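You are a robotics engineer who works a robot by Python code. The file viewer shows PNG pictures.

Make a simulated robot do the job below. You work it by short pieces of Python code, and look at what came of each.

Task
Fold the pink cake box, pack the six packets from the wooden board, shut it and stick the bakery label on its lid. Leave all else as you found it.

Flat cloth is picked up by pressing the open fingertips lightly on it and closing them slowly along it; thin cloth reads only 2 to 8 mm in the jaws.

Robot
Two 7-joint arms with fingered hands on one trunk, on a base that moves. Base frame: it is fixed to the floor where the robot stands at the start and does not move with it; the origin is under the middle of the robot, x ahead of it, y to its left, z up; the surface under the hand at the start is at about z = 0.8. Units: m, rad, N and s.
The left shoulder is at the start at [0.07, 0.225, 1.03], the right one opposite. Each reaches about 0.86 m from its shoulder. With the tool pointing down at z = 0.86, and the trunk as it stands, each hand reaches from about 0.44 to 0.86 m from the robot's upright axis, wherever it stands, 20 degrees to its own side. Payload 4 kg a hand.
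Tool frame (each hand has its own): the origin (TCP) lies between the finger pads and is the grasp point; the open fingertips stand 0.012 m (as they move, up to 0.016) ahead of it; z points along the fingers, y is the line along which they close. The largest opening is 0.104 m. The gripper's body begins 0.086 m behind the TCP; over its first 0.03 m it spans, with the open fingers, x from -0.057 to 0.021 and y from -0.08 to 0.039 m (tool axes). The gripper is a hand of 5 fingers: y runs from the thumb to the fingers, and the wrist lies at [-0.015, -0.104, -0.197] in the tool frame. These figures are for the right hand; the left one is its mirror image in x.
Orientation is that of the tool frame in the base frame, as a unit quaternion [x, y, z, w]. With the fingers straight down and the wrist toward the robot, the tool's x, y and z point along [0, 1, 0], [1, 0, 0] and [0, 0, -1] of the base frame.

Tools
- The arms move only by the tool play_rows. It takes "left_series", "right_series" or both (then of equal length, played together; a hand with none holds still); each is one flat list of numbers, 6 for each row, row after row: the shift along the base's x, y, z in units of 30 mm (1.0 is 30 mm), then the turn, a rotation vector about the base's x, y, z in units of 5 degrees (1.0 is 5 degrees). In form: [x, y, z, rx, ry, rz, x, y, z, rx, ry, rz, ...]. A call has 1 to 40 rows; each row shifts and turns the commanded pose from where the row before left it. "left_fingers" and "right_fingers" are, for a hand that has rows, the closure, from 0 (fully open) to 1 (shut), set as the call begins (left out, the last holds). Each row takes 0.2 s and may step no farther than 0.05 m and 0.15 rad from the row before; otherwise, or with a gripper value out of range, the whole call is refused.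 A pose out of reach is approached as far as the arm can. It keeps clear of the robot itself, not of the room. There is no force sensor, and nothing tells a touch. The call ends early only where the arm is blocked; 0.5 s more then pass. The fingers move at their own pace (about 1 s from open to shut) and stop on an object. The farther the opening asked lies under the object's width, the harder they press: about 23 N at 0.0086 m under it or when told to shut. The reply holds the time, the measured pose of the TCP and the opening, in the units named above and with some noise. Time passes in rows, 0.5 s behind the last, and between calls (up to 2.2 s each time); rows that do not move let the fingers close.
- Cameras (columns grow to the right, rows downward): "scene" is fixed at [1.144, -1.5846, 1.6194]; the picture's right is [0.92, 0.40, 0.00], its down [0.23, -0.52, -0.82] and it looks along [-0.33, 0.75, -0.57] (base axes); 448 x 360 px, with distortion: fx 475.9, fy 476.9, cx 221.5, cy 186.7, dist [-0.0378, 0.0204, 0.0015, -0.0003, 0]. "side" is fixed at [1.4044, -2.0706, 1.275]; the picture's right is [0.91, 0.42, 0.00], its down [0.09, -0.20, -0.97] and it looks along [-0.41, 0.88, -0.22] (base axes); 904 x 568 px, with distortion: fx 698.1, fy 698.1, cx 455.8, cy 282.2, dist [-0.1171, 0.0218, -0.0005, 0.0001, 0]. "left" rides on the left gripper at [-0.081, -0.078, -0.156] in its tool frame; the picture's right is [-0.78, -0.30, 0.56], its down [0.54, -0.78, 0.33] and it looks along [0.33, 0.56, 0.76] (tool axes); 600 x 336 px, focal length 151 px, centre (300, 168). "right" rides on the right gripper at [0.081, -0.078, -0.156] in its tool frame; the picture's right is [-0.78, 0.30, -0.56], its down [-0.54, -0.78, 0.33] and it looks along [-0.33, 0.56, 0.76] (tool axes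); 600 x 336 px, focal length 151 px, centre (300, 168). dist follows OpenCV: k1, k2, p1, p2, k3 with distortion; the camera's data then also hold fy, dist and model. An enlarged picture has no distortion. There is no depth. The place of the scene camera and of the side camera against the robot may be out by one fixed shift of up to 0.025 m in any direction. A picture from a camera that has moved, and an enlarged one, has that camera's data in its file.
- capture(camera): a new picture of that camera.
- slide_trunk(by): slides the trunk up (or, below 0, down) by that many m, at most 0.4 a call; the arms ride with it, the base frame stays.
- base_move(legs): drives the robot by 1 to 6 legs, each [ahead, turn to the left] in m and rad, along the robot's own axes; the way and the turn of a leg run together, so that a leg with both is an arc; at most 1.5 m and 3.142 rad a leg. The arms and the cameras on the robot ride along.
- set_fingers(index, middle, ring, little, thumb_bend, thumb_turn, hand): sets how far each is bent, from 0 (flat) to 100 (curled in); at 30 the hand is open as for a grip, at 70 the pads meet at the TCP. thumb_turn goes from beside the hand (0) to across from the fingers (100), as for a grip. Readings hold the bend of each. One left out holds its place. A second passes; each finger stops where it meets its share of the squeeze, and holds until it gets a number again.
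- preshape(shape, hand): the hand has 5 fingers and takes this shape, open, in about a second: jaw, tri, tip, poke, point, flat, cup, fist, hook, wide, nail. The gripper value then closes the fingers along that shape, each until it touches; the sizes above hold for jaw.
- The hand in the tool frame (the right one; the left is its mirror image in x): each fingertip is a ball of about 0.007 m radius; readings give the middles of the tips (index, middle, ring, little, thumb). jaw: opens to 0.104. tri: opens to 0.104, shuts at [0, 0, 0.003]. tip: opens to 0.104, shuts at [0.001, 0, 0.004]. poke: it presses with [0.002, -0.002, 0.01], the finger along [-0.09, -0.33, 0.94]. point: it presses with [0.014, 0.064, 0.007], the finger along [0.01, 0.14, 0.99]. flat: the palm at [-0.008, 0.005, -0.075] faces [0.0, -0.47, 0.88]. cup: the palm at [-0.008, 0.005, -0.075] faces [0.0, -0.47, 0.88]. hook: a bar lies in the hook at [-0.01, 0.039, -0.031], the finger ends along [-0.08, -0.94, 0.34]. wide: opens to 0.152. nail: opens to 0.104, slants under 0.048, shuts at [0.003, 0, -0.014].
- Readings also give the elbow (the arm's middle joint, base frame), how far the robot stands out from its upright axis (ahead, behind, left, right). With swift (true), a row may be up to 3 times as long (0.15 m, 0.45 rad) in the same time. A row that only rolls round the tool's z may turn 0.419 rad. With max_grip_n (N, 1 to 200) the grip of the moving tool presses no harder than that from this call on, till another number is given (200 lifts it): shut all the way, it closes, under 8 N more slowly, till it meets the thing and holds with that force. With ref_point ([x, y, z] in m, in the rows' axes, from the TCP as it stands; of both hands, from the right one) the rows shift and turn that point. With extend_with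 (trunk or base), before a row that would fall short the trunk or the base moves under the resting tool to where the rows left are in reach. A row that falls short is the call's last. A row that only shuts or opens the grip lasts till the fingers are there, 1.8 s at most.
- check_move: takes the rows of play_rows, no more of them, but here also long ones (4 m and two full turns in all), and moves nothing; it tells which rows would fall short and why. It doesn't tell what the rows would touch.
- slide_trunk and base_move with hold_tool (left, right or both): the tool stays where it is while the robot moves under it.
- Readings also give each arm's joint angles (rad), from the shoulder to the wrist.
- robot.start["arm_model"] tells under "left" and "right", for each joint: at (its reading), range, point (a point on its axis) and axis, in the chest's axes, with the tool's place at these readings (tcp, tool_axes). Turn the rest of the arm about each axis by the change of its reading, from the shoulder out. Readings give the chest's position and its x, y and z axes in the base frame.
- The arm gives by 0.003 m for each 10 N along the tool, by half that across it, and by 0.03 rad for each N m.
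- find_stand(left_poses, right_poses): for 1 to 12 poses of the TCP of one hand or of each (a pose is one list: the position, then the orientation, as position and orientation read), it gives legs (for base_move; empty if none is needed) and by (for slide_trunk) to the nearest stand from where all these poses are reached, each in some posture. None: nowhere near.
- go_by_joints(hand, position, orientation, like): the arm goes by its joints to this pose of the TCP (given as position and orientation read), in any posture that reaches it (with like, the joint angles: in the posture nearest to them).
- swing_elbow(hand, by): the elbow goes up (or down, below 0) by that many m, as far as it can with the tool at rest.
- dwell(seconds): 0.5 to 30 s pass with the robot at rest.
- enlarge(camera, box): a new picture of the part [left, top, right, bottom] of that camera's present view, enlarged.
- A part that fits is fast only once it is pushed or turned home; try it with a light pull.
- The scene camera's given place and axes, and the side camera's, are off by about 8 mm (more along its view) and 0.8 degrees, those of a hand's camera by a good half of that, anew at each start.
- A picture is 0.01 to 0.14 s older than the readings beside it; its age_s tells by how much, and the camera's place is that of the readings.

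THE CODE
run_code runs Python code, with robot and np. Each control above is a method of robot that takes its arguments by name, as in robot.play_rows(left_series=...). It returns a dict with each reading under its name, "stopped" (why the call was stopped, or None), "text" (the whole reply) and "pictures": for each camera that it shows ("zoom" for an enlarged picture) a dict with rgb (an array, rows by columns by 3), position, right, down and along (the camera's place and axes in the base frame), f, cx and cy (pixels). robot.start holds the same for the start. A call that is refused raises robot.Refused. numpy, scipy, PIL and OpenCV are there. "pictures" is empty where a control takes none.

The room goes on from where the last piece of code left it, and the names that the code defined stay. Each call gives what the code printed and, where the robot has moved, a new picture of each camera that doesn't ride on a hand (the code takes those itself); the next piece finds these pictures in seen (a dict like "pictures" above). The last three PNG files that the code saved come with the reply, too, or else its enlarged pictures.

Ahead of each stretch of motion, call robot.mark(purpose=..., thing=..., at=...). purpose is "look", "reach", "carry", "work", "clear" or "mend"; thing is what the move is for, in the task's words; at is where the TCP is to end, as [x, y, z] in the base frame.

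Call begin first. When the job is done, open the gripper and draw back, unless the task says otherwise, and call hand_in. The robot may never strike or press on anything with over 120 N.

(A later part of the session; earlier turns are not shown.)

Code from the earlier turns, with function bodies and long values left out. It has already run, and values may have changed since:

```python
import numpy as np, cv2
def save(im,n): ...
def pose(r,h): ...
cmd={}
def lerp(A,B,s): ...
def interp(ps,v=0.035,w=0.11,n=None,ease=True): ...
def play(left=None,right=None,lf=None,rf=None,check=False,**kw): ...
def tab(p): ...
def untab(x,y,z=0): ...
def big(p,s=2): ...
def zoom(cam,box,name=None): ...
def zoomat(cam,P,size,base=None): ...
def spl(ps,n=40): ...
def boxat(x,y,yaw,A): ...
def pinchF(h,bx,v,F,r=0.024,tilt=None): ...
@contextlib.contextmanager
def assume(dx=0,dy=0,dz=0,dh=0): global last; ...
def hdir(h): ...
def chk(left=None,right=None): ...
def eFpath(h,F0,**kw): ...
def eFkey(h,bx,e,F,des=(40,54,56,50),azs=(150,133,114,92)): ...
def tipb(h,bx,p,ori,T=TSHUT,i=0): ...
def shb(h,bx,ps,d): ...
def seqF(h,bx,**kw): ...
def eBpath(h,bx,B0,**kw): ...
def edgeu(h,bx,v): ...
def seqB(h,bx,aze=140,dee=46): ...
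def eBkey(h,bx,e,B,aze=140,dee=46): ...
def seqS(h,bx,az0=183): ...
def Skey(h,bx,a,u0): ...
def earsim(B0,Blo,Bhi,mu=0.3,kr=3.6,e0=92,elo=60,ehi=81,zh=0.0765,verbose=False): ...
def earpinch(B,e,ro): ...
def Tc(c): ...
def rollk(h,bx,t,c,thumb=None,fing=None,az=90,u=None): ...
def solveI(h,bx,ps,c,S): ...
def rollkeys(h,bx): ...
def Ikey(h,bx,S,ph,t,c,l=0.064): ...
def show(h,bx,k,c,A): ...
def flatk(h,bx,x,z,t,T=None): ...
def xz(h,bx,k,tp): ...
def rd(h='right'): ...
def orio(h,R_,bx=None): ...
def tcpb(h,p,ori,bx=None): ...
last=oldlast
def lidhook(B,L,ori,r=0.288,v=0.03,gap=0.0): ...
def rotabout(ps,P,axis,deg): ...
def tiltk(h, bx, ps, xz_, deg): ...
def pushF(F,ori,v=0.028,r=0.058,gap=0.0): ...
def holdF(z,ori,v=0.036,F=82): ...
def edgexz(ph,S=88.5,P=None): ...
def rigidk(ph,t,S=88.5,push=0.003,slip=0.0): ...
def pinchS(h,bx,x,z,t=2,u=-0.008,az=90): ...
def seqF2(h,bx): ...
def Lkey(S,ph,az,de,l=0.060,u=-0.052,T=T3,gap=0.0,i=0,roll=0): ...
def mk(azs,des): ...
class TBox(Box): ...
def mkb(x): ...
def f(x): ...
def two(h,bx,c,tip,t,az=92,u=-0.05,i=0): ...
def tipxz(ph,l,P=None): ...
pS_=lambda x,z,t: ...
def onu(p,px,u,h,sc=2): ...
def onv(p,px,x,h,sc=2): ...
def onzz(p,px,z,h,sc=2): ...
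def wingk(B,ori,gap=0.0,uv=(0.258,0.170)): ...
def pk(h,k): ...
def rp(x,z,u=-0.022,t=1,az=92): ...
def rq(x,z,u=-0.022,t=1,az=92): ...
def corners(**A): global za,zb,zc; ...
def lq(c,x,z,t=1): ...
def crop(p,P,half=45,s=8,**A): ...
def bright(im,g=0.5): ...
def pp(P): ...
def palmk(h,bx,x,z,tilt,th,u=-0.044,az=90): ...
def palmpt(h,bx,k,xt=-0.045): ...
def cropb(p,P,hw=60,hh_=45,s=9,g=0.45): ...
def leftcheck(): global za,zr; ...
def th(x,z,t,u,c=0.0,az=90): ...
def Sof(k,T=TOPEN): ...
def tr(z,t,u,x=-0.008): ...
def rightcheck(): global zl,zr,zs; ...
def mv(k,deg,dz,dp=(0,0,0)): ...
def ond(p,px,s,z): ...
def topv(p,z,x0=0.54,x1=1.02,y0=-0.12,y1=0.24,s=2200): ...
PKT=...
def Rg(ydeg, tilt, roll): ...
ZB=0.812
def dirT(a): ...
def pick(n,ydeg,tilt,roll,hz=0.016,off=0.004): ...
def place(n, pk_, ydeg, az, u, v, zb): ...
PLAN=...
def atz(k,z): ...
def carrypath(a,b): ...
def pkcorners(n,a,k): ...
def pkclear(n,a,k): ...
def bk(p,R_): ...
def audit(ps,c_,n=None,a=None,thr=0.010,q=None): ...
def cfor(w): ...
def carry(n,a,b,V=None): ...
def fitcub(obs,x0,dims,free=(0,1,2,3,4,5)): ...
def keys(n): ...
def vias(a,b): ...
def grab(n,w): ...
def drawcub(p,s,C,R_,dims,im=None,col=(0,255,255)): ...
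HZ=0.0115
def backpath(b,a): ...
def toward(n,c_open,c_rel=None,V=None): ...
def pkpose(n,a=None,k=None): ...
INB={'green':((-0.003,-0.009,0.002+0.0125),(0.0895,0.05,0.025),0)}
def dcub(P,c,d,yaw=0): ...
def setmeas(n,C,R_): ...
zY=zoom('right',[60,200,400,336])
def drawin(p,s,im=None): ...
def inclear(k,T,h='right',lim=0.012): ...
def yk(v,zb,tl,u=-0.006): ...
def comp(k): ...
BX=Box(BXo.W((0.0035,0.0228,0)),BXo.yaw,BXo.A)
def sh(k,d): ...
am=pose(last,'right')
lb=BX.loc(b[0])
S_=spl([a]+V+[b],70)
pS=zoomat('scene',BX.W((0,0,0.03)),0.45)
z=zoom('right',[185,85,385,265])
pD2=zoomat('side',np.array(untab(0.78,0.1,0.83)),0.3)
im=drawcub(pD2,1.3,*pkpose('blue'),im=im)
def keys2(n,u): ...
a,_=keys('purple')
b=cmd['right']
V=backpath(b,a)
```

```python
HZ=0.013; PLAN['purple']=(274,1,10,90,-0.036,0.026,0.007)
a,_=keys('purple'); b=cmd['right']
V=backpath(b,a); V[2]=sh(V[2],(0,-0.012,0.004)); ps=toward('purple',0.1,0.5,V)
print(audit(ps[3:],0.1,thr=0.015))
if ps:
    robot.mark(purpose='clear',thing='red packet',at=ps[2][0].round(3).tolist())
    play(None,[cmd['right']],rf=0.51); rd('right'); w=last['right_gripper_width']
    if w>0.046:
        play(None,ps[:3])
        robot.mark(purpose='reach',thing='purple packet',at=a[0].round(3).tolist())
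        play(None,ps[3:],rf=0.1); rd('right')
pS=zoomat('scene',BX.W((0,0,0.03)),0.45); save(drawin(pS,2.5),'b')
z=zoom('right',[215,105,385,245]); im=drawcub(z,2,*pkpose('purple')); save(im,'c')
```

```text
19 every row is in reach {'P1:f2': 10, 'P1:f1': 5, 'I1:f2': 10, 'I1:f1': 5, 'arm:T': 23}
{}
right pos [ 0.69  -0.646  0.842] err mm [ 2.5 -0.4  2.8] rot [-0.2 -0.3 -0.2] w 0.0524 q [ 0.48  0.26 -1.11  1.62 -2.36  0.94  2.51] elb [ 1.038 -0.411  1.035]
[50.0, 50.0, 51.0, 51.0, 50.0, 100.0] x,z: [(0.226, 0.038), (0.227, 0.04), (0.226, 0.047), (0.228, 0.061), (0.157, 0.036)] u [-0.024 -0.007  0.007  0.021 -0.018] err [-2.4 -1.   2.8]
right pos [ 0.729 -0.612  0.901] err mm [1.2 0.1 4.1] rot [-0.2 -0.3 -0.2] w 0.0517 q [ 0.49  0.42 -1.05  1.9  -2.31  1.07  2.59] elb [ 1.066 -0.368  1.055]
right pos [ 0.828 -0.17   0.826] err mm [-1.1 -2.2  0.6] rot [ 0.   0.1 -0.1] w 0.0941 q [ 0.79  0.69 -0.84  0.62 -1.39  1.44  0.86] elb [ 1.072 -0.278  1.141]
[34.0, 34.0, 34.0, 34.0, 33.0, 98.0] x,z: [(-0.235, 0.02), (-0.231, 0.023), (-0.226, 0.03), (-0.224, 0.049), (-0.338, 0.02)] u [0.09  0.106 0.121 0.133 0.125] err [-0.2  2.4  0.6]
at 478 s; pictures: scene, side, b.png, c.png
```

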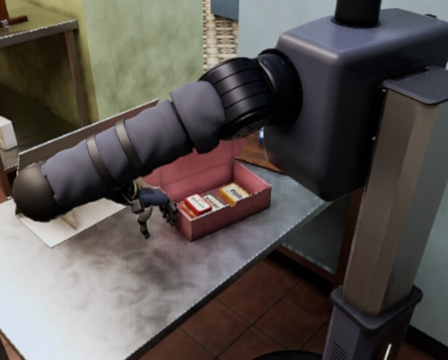

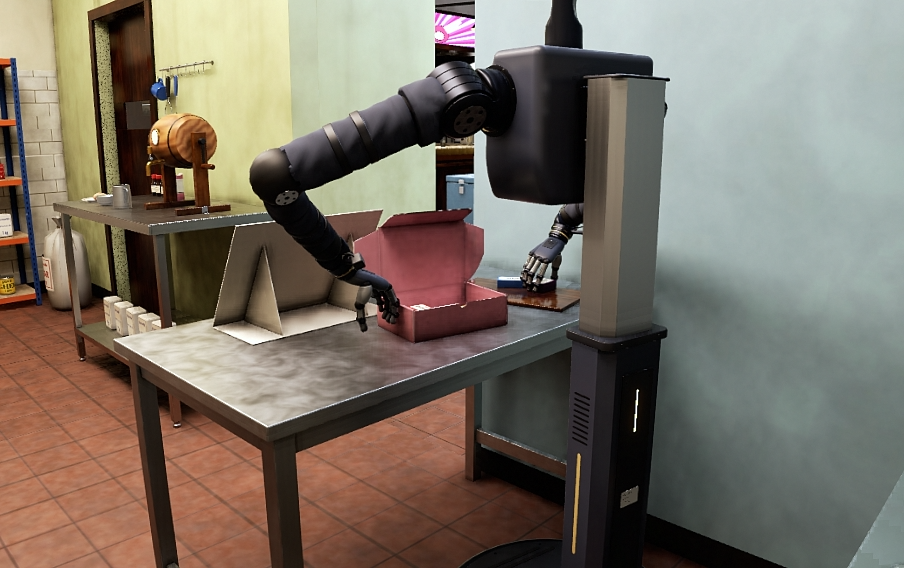

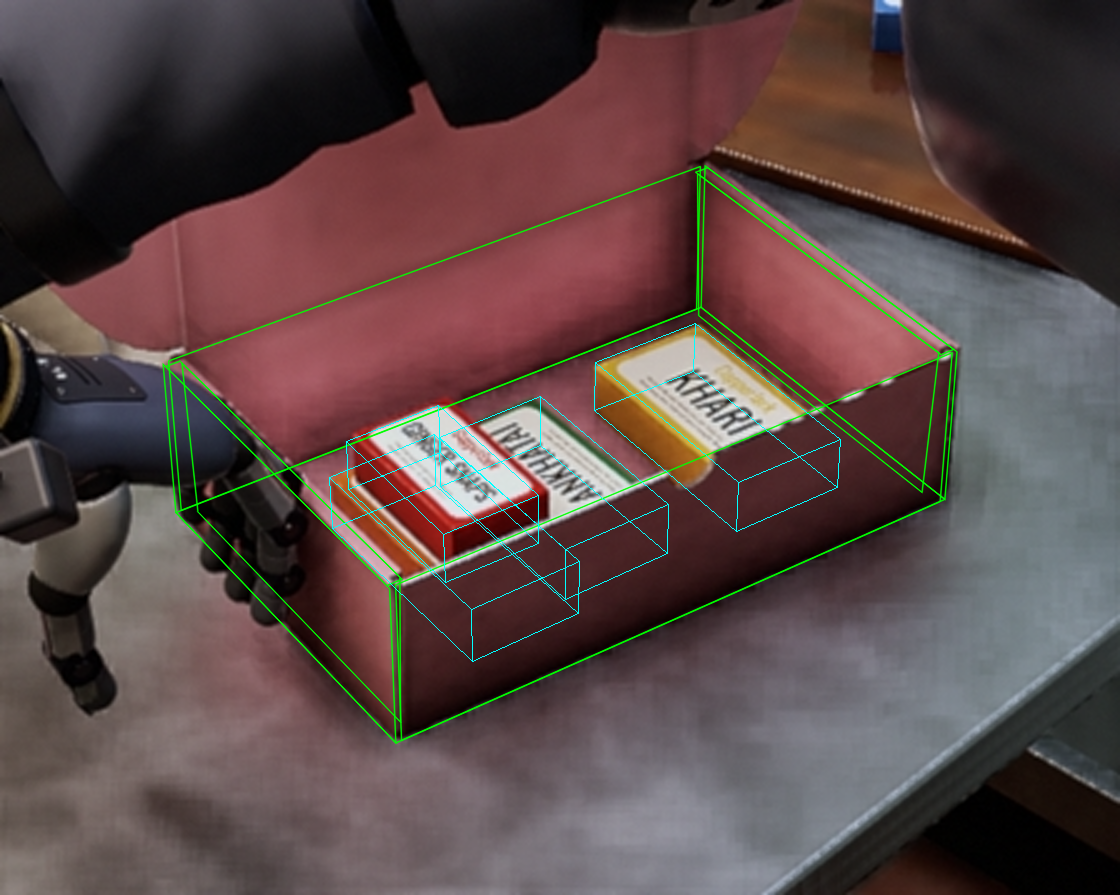

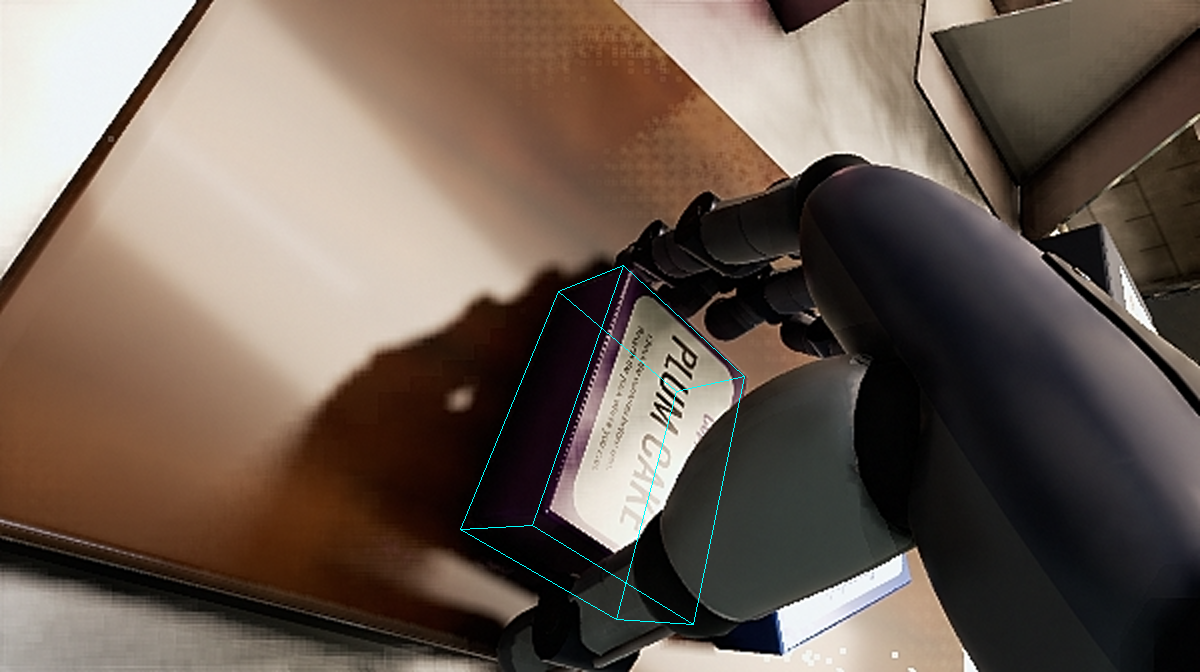

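```python
INB['red']=((-0.007,0.058,0.0385),(0.0715,0.043,0.0235),0)
print(grab('purple',0.069))
z=zoom('right',[215,105,385,245]); save(big(z,2),'c')
```

```text
right pos [ 0.828 -0.17   0.826] err mm [-1.1 -2.1  0.5] rot [ 0.1  0.  -0. ] w 0.0663 q [ 0.79  0.69 -0.84  0.62 -1.39  1.44  0.86] elb [ 1.072 -0.277  1.144]
[45.0, 45.0, 46.0, 49.0, 45.0, 99.0] x,z: [(-0.249, 0.02), (-0.244, 0.022), (-0.24, 0.029), (-0.239, 0.043), (-0.324, 0.021)] u [0.094 0.109 0.125 0.137 0.121] err [-0.2  2.3  0.5]
0.0663
at 480 s; pictures: scene, side, c.png
```

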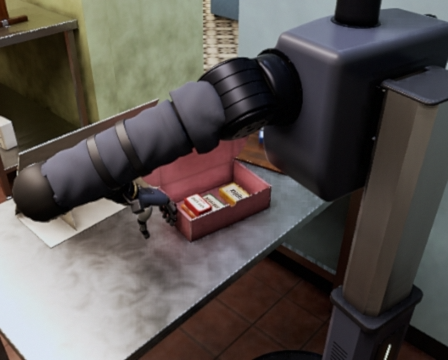

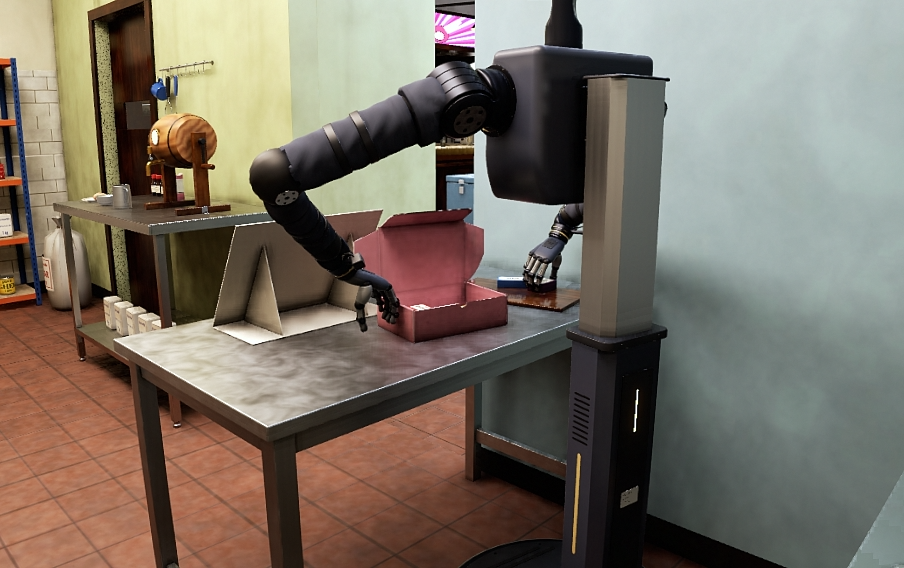

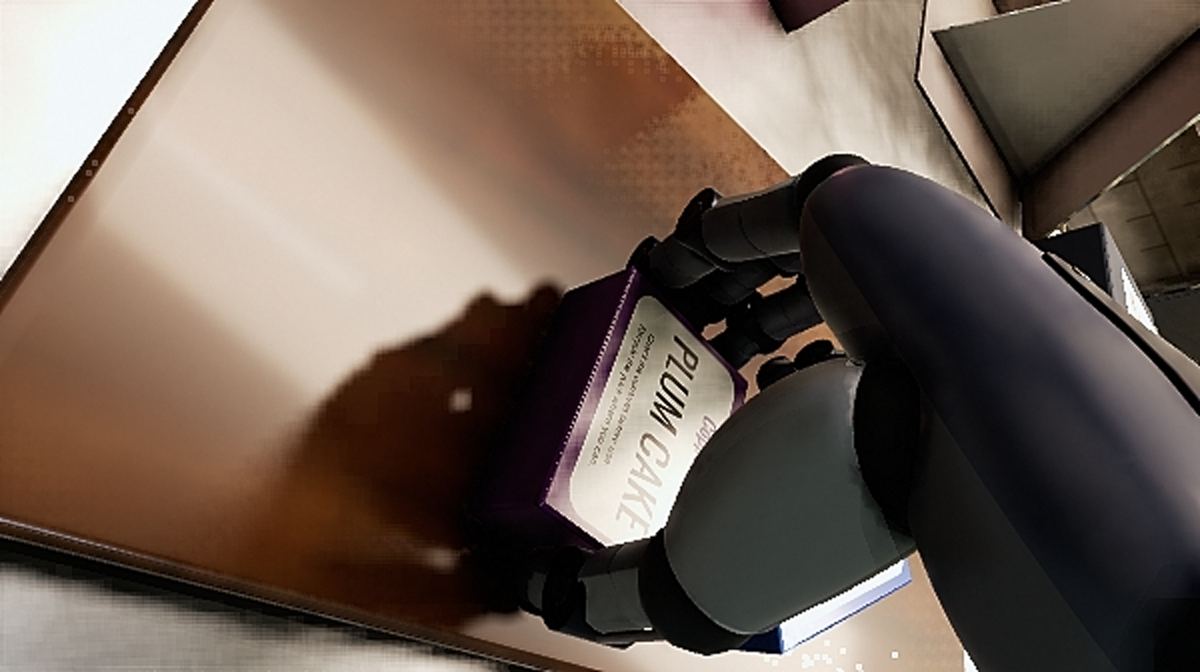

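```python
PKT['purple'].update(L=0.0695,W=0.0545); dims=(0.0695,0.0545,0.027)
C,R_=fitcub([(z,2,(634,268),(-1,-1,1)),(z,2,(541,505),(1,-1,1)),(z,2,(746,384),(-1,1,1)),(z,2,(566,293),(-1,-1,-1))],[0.831,0.1135,0.8255,94,0,0],dims,free=(0,1,3))
save(drawcub(z,2,C,R_,dims),'a'); setmeas('purple',C,R_)
am=pose(last,'right'); Tn=np.array(last['right_fingertips'],float)
ERR=BX.R@np.array([-0.002,0.0005,0.003])
b0=place('purple',am,PKT['purple']['a']+180,90,-0.031,-0.038,0.026); print(BX.loc(b0[0]).round(4),inclear(b0,Tn),inclear(b0,0.25))
b=comp(b0); a=cmd['right']; lb=BX.loc(b[0])
V=vias(a,b)[:-2]+[bk((lb[0]-0.002,-0.075,0.094),b[1]),bk((lb[0],lb[1]-0.004,0.058),b[1])]
print([BX.loc(k[0]).round(3).tolist() for k in V])
S_=spl([a]+V+[b],70); au=audit(S_[::2],0.34,'purple',am); print(au)
if all(v>=8 for v in au.values()):
    ok=carry('purple',a,b,V)
    INB['purple']=((-0.031,-0.038,0.0395),(0.0695,0.0545,0.027),90)
    pS=zoomat('scene',BX.W((0,0,0.03)),0.45); save(drawin(pS,2.5),'b')
    z=zoom('right',[185,85,385,265]); save(drawin(z,2),'c')
```

```text
[ 0.83   0.112  0.826 91.534  0.     0.   ] [0.4 0.3 0.5 0.4]
[-0.039 -0.038  0.04 ] {'green:f0tip': 2.6, 'yellow:thtip': 3.3} {'green:f0tip': 0.6, 'yellow:thtip': 1.2, 'red:f1': 11.3}
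[[0.11, -0.42, 0.046], [0.095, -0.39, 0.08], [-0.005, -0.27, 0.104], [-0.034, -0.15, 0.106], [-0.039, -0.075, 0.094], [-0.037, -0.042, 0.058]]
{'P2:thtip': 9, 'pk:P2': 10, 'pk:I2': 10, 'I2:thtip': 9}
right pos [ 0.759 -0.573  0.842] err mm [ 2.5 -2.3  4.3] rot [-0.1 -0.1  0.2] w 0.0654 q [ 0.42  0.52 -1.07  1.82 -2.24  0.94  2.4 ] elb [ 1.104 -0.354  1.056]
[45.0, 45.0, 46.0, 49.0, 45.0, 100.0] x,z: [(0.134, 0.036), (0.134, 0.039), (0.135, 0.046), (0.134, 0.06), (0.055, 0.038)] u [-0.047 -0.03  -0.014 -0.002 -0.037] err [-3.3  0.7  4.3]
at 483 s; pictures: scene, side, a.png, b.png, c.png
```

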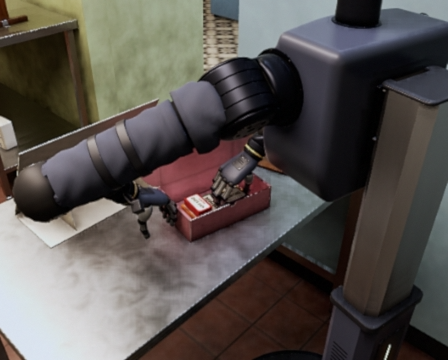

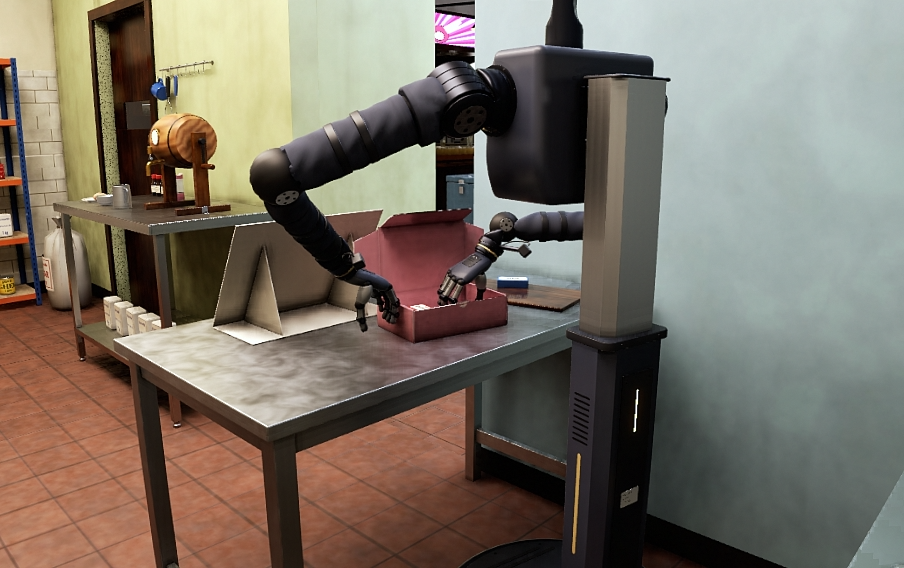

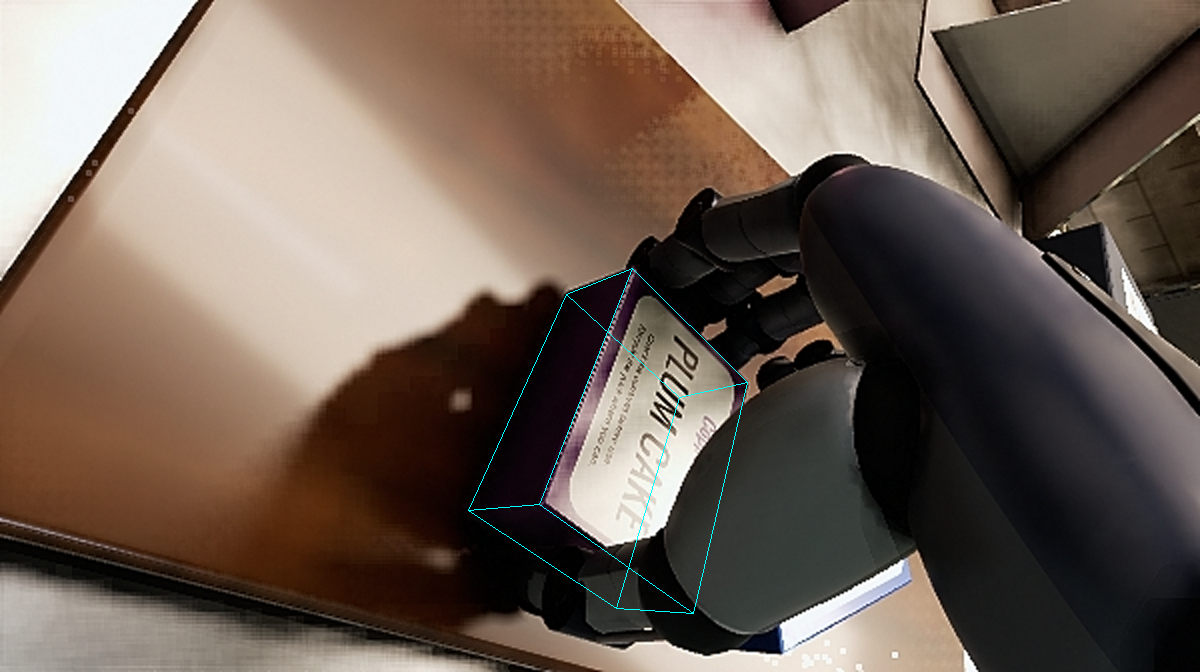

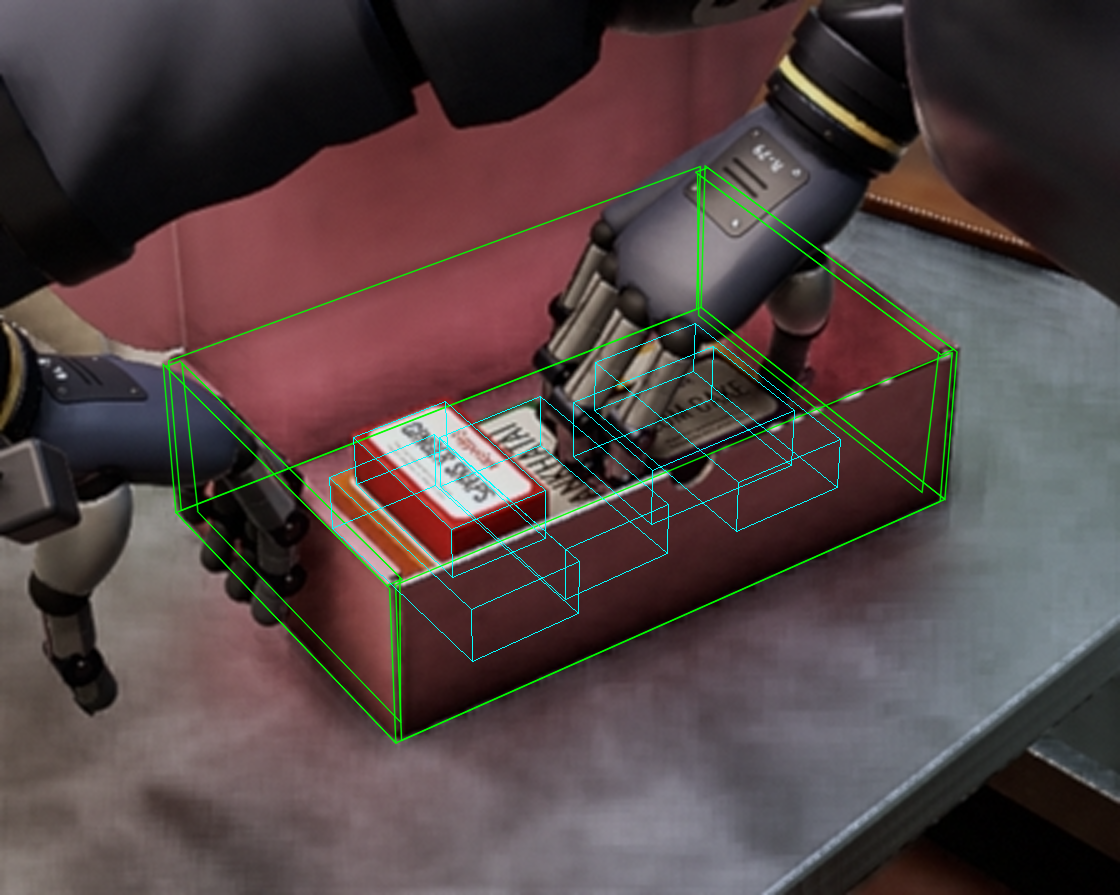

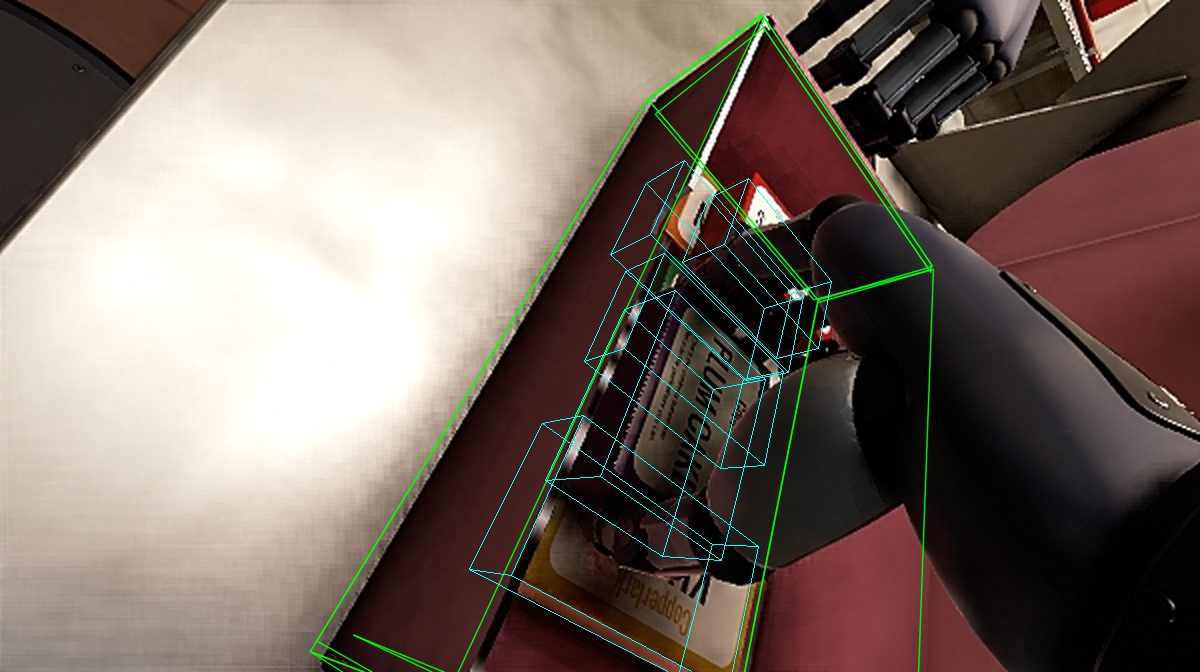

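```python
HZ=0.012; PLAN['blue']=(218,1,17,90,-0.038,0.027,0.005)
a,_=keys('blue'); b=cmd['right']; lb=BX.loc(b[0]); print((a[0]+Tc(0)@a[1].T)[:,2]-ZB,(a[0]+Tc(0.15)@a[1].T)[:,2]-ZB)
V=[b,bk((lb[0],lb[1]-0.002,0.060),b[1]),bk((lb[0],-0.07,0.092),b[1])]+vias(a,b)[:-2][::-1][:-1]+[atz(a,a[0][2]+0.032),a]
print([BX.loc(k[0]).round(3).tolist() for k in V])
ps=toward('blue',0.0,0.25,V)
au=audit(ps[2:],0.0,thr=0.015); print(au)
if ps and all(v>=6 for v in au.values()):
    robot.mark(purpose='clear',thing='purple packet',at=ps[2][0].round(3).tolist())
    play(None,[cmd['right']],rf=0.25); rd('right'); w=last['right_gripper_width']
    if w>0.073:
        play(None,ps[:2])
        robot.mark(purpose='reach',thing='blue packet',at=a[0].round(3).tolist())
        play(None,ps[2:],rf=0.0); rd('right')
pS=zoomat('scene',BX.W((0,0,0.03)),0.45); save(drawin(pS,2.5),'b')
z=zoom('right',[205,105,385,265]); im=drawcub(z,2,*pkpose('blue')); save(im,'c')
```

```text
[0.008 0.012 0.021 0.044 0.009] [0.007 0.011 0.019 0.041 0.008]
[[-0.037, -0.038, 0.036], [-0.037, -0.04, 0.06], [-0.037, -0.07, 0.092], [-0.034, -0.15, 0.106], [-0.005, -0.25, 0.105], [0.1, -0.375, 0.098], [0.168, -0.387, 0.078], [0.198, -0.375, 0.055], [0.198, -0.375, 0.023]]
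17 every row is in reach {'S2:thtip': 9, 'P2:thtip': 8, 'I2:thtip': 8}
{}
right pos [ 0.76  -0.573  0.84 ] err mm [ 3.4 -2.6  2.1] rot [-0.1 -0.2  0.2] w 0.0814 q [ 0.42  0.52 -1.07  1.82 -2.24  0.94  2.4 ] elb [ 1.105 -0.354  1.056]
[39.0, 40.0, 40.0, 40.0, 38.0, 99.0] x,z: [(0.142, 0.033), (0.141, 0.037), (0.142, 0.044), (0.145, 0.061), (0.047, 0.036)] u [-0.049 -0.031 -0.016 -0.003 -0.038] err [-4.2  0.5  2.1]
right pos [ 0.77  -0.552  0.888] err mm [ 2.3 -0.2  0.2] rot [-0.2 -0.2  0.2] w 0.0788 q [ 0.46  0.61 -1.03  1.95 -2.18  1.01  2.45] elb [ 1.115 -0.33   1.073]
right pos [ 0.731 -0.159  0.825] err mm [1.5 2.3 0.8] rot [-0.2 -0.5  0.2] w 0.1013 q [ 0.6   0.73 -0.78  1.08 -1.79  0.65  2.09] elb [ 1.113 -0.289  1.115]
[31.0, 30.0, 30.0, 33.0, 29.0, 97.0] x,z: [(-0.197, 0.019), (-0.207, 0.023), (-0.216, 0.032), (-0.226, 0.053), (-0.292, 0.021)] u [0.232 0.245 0.257 0.259 0.161] err [-0.1 -2.7  0.8]
at 489 s; pictures: scene, side, b.png, c.png
```

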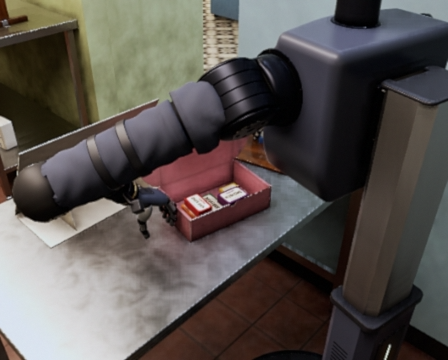

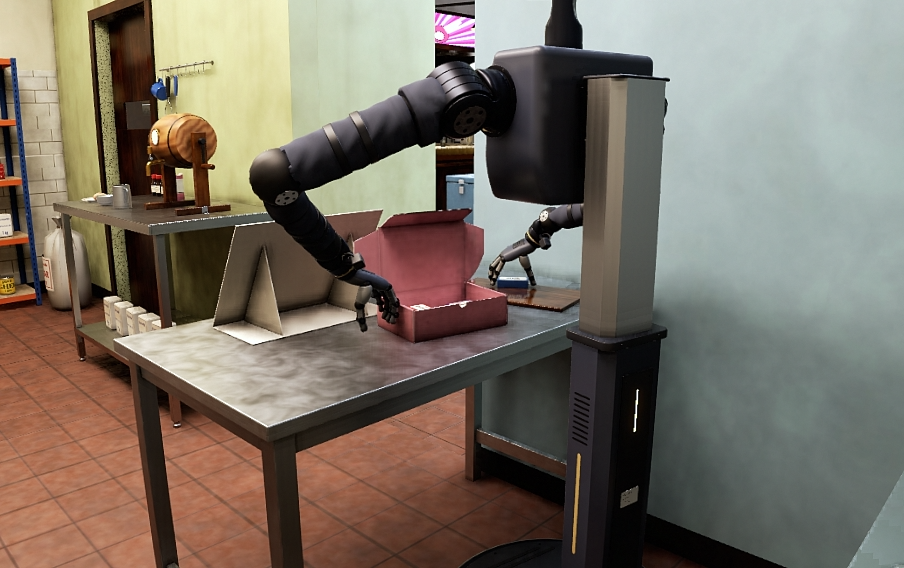

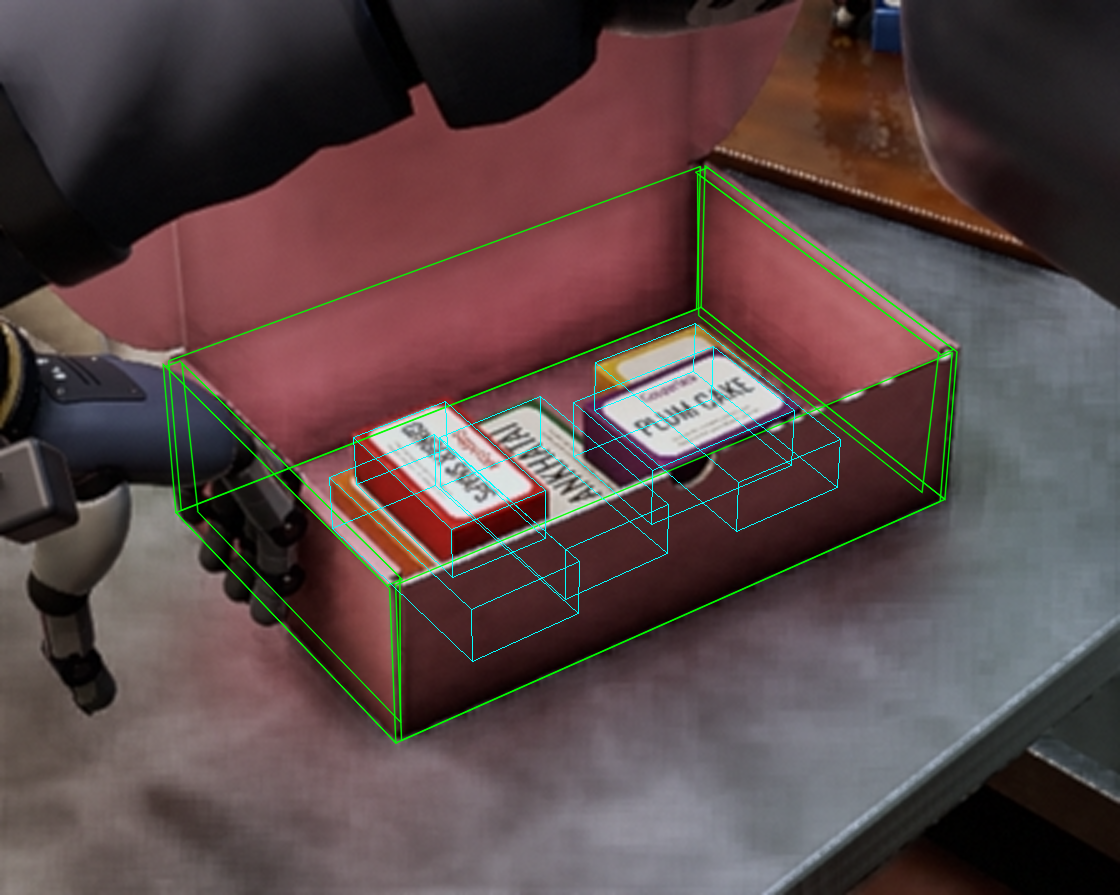

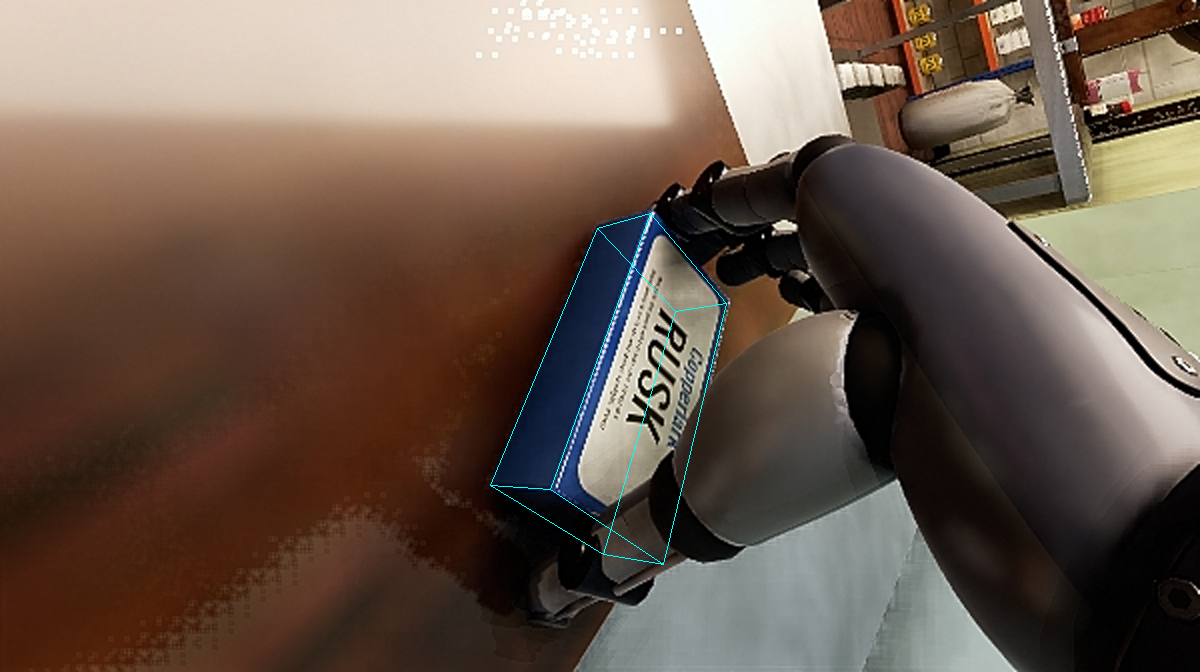

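```python
INB['purple']=((-0.032,-0.041,0.0395),(0.0695,0.0545,0.027),90)
print(grab('blue',0.0895))
z=zoom('right',[205,105,385,265]); im=drawcub(z,2,*pkpose('blue')); save(im,'c')
```

```text
right pos [ 0.732 -0.159  0.825] err mm [1.9 2.3 0.6] rot [-0.2 -0.5  0.2] w 0.0858 q [ 0.6   0.73 -0.78  1.08 -1.79  0.65  2.09] elb [ 1.113 -0.289  1.115]
[38.0, 37.0, 38.0, 42.0, 37.0, 98.0] x,z: [(-0.204, 0.018), (-0.215, 0.024), (-0.224, 0.031), (-0.234, 0.048), (-0.284, 0.02)] u [0.226 0.239 0.25  0.254 0.166] err [-0.5 -3.   0.6]
0.0858
at 490 s; pictures: scene, side, c.png
```

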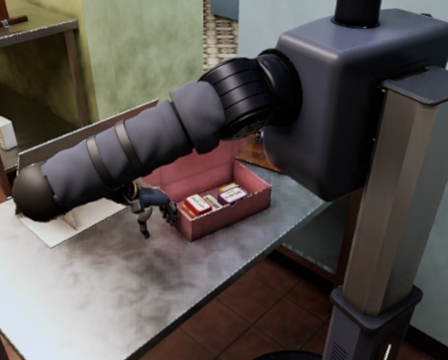

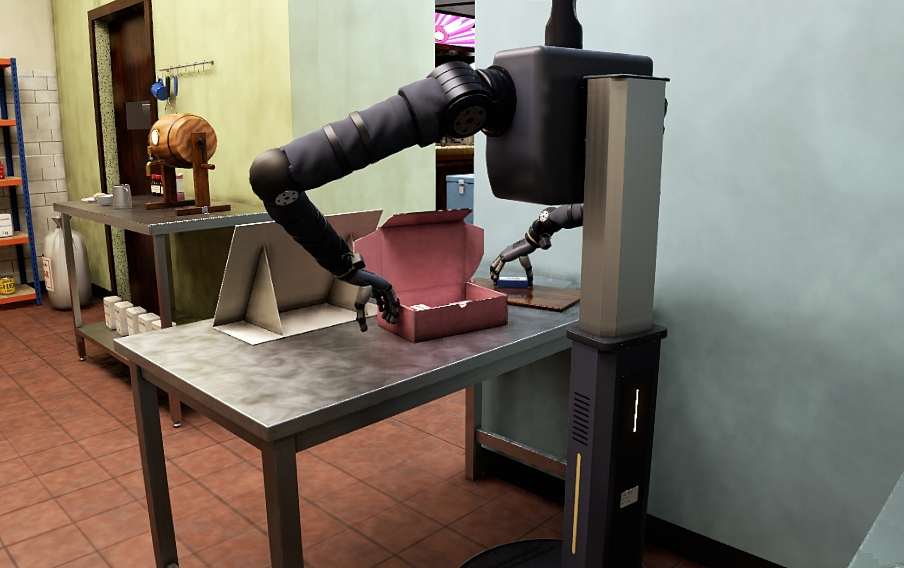

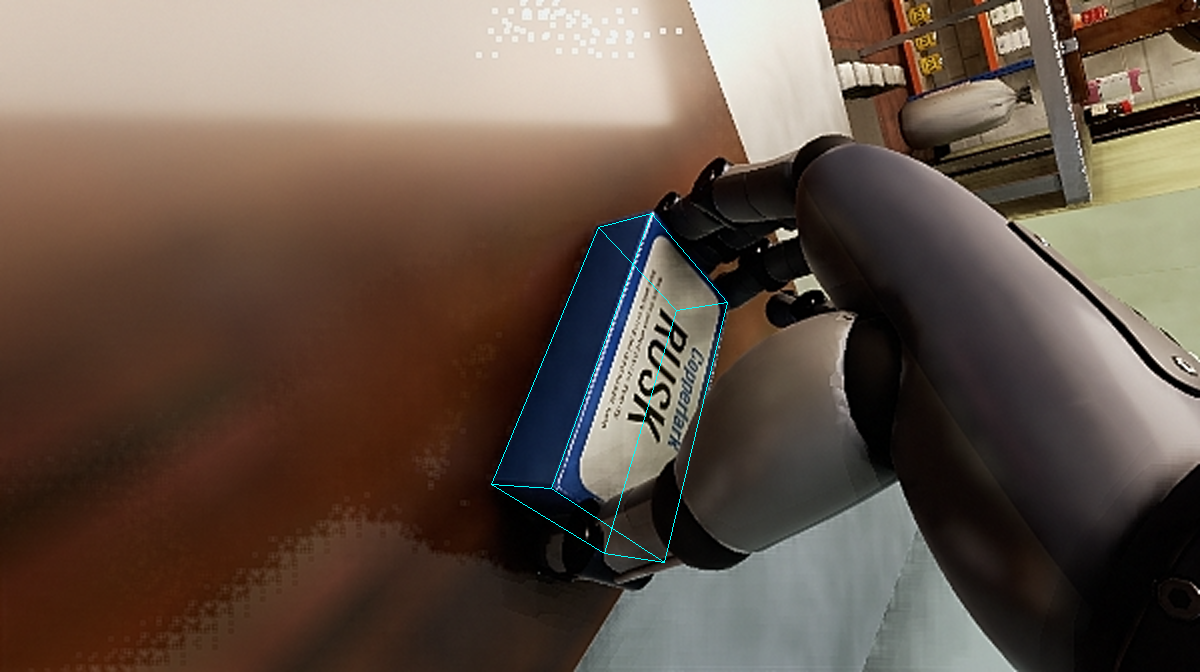

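```python
am=pose(last,'right'); Tn=np.array(last['right_fingertips'],float)
ERR=BX.R@np.array([-0.0025,0.0005,0.003])
b0=place('blue',am,218,90,0.0255,-0.039,0.0265); print(BX.loc(b0[0]).round(4),inclear(b0,Tn),inclear(b0,0.06))
b=comp(b0); a=cmd['right']; lb=BX.loc(b[0])
V=vias(a,b)[:-3]+[bk((-0.012,-0.16,0.105),lerp(a,b,0.95)[1]),bk((0.002,-0.078,0.096),b[1]),bk((lb[0]-0.002,lb[1]-0.006,0.076),b[1]),bk((lb[0]+0.001,lb[1]-0.001,0.060),b[1])]
print([BX.loc(k[0]).round(3).tolist() for k in V])
S_=spl([a]+V+[b],70); au=audit(S_[::2],0.15,'blue',am,thr=0.025); print(au)
def pkin(n,a,k):
    P=pkcorners(n,a,k); return {m:float(round(dcub(P,*INB[m]).min()*1000,1)) for m in('purple','red')}
for k in S_[-12:]: print(BX.loc(k[0]).round(3),pkin('blue',am,(k[0]+ERR,k[1])))
print(chk(None,interp(S_,v=0.036,w=0.13)))
```

```text
[ 0.022 -0.042  0.039] {'green:f0tip': 1.0, 'yellow:thtip': 2.6, 'purple:f0': 9.5} {'green:f0tip': 1.3, 'yellow:thtip': 2.9, 'red:f1tip': 8.7}
[[0.198, -0.375, 0.045], [0.168, -0.387, 0.078], [0.1, -0.375, 0.098], [-0.005, -0.25, 0.105], [-0.012, -0.16, 0.105], [0.002, -0.078, 0.096], [0.023, -0.048, 0.076], [0.026, -0.043, 0.06]]
{'S2:f0tip': 17, 'P2:f0tip': 17, 'S2:f1tip': 21, 'P2:f1tip': 21, 'I2:f1tip': 22, 'I2:f0tip': 18, 'S2:thtip': 11, 'P2:thtip': 8, 'I2:thtip': 8, 'pk:P2': 9, 'pk:I2': 9, 'T:wrist': 10, 'L:f3tip': 16, 'L:f3': 18, 'B:f3tip': 16, 'B:f2tip': 25, 'L:f2tip': 25, 'arm:T': 20, 'B:f3': 24}
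[-0.005 -0.098  0.1  ] {'purple': 37.3, 'red': 95.6}
[-0.003 -0.09   0.098] {'purple': 35.8, 'red': 87.1}
[ 0.    -0.081  0.097] {'purple': 34.2, 'red': 79.2}
[ 0.004 -0.074  0.095] {'purple': 32.2, 'red': 71.7}
[ 0.009 -0.066  0.091] {'purple': 28.7, 'red': 63.0}
[ 0.015 -0.058  0.086] {'purple': 23.9, 'red': 53.9}
[ 0.02  -0.052  0.081] {'purple': 18.2, 'red': 45.4}
[ 0.023 -0.047  0.074] {'purple': 12.4, 'red': 38.6}
[ 0.025 -0.044  0.065] {'purple': 6.9, 'red': 33.0}
[ 0.025 -0.043  0.055] {'purple': 6.5, 'red': 31.4}
[ 0.025 -0.042  0.046] {'purple': 6.1, 'red': 30.9}
[ 0.025 -0.042  0.036] {'purple': 5.7, 'red': 30.8}
every row is in reach
at 490 s; pictures: scene, side
```

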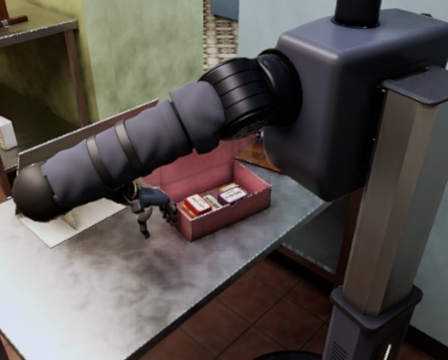

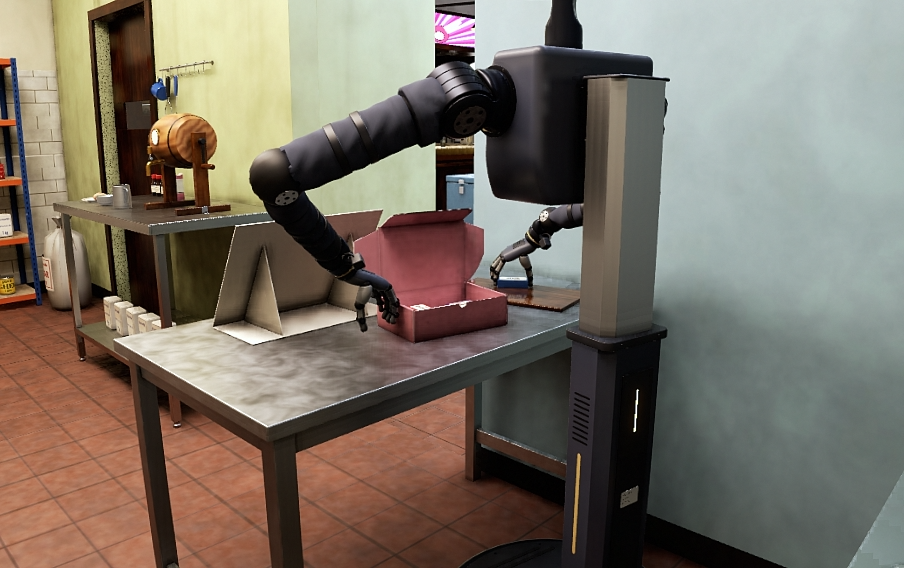

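```python
V[5]=sh(V[5],(0,0,0.004))
ps=interp(spl([a]+V+[b],70),v=0.033,w=0.13); ps=ps[:-1]+[lerp(ps[-2],b,0.6),b]
print([BX.loc(k[0]).round(3).tolist() for k in ps[-7:]]); t=chk(None,ps); print(t)
if 'every row' in t:
    robot.mark(purpose='carry',thing='blue packet',at=b[0].round(3).tolist())
    play(None,ps); rd('right')
INB['blue']=((0.0255,-0.039,0.038),(0.0895,0.049,0.0225),90)
pS=zoomat('scene',BX.W((0,0,0.03)),0.45); save(drawin(pS,2.5),'b')
z=zoom('right',[185,85,385,265]); save(drawin(z,2),'c')
```

```text
[[-0.01, -0.133, 0.104], [-0.006, -0.102, 0.103], [0.005, -0.073, 0.098], [0.02, -0.051, 0.081], [0.025, -0.043, 0.052], [0.025, -0.042, 0.042], [0.025, -0.042, 0.036]]
every row is in reach
right pos [ 0.707 -0.534  0.842] err mm [0.5 1.6 3.9] rot [-0.2 -0.1  0.2] w 0.0854 q [ 0.47  0.49 -1.03  1.7  -2.25  0.87  2.32] elb [ 1.087 -0.354  1.06 ]
[38.0, 37.0, 38.0, 43.0, 37.0, 99.0] x,z: [(0.138, 0.035), (0.139, 0.041), (0.139, 0.049), (0.134, 0.066), (0.039, 0.037)] u [0.02  0.037 0.05  0.062 0.026] err [ 0.4 -1.6  3.9]
at 494 s; pictures: scene, side, b.png, c.png
```

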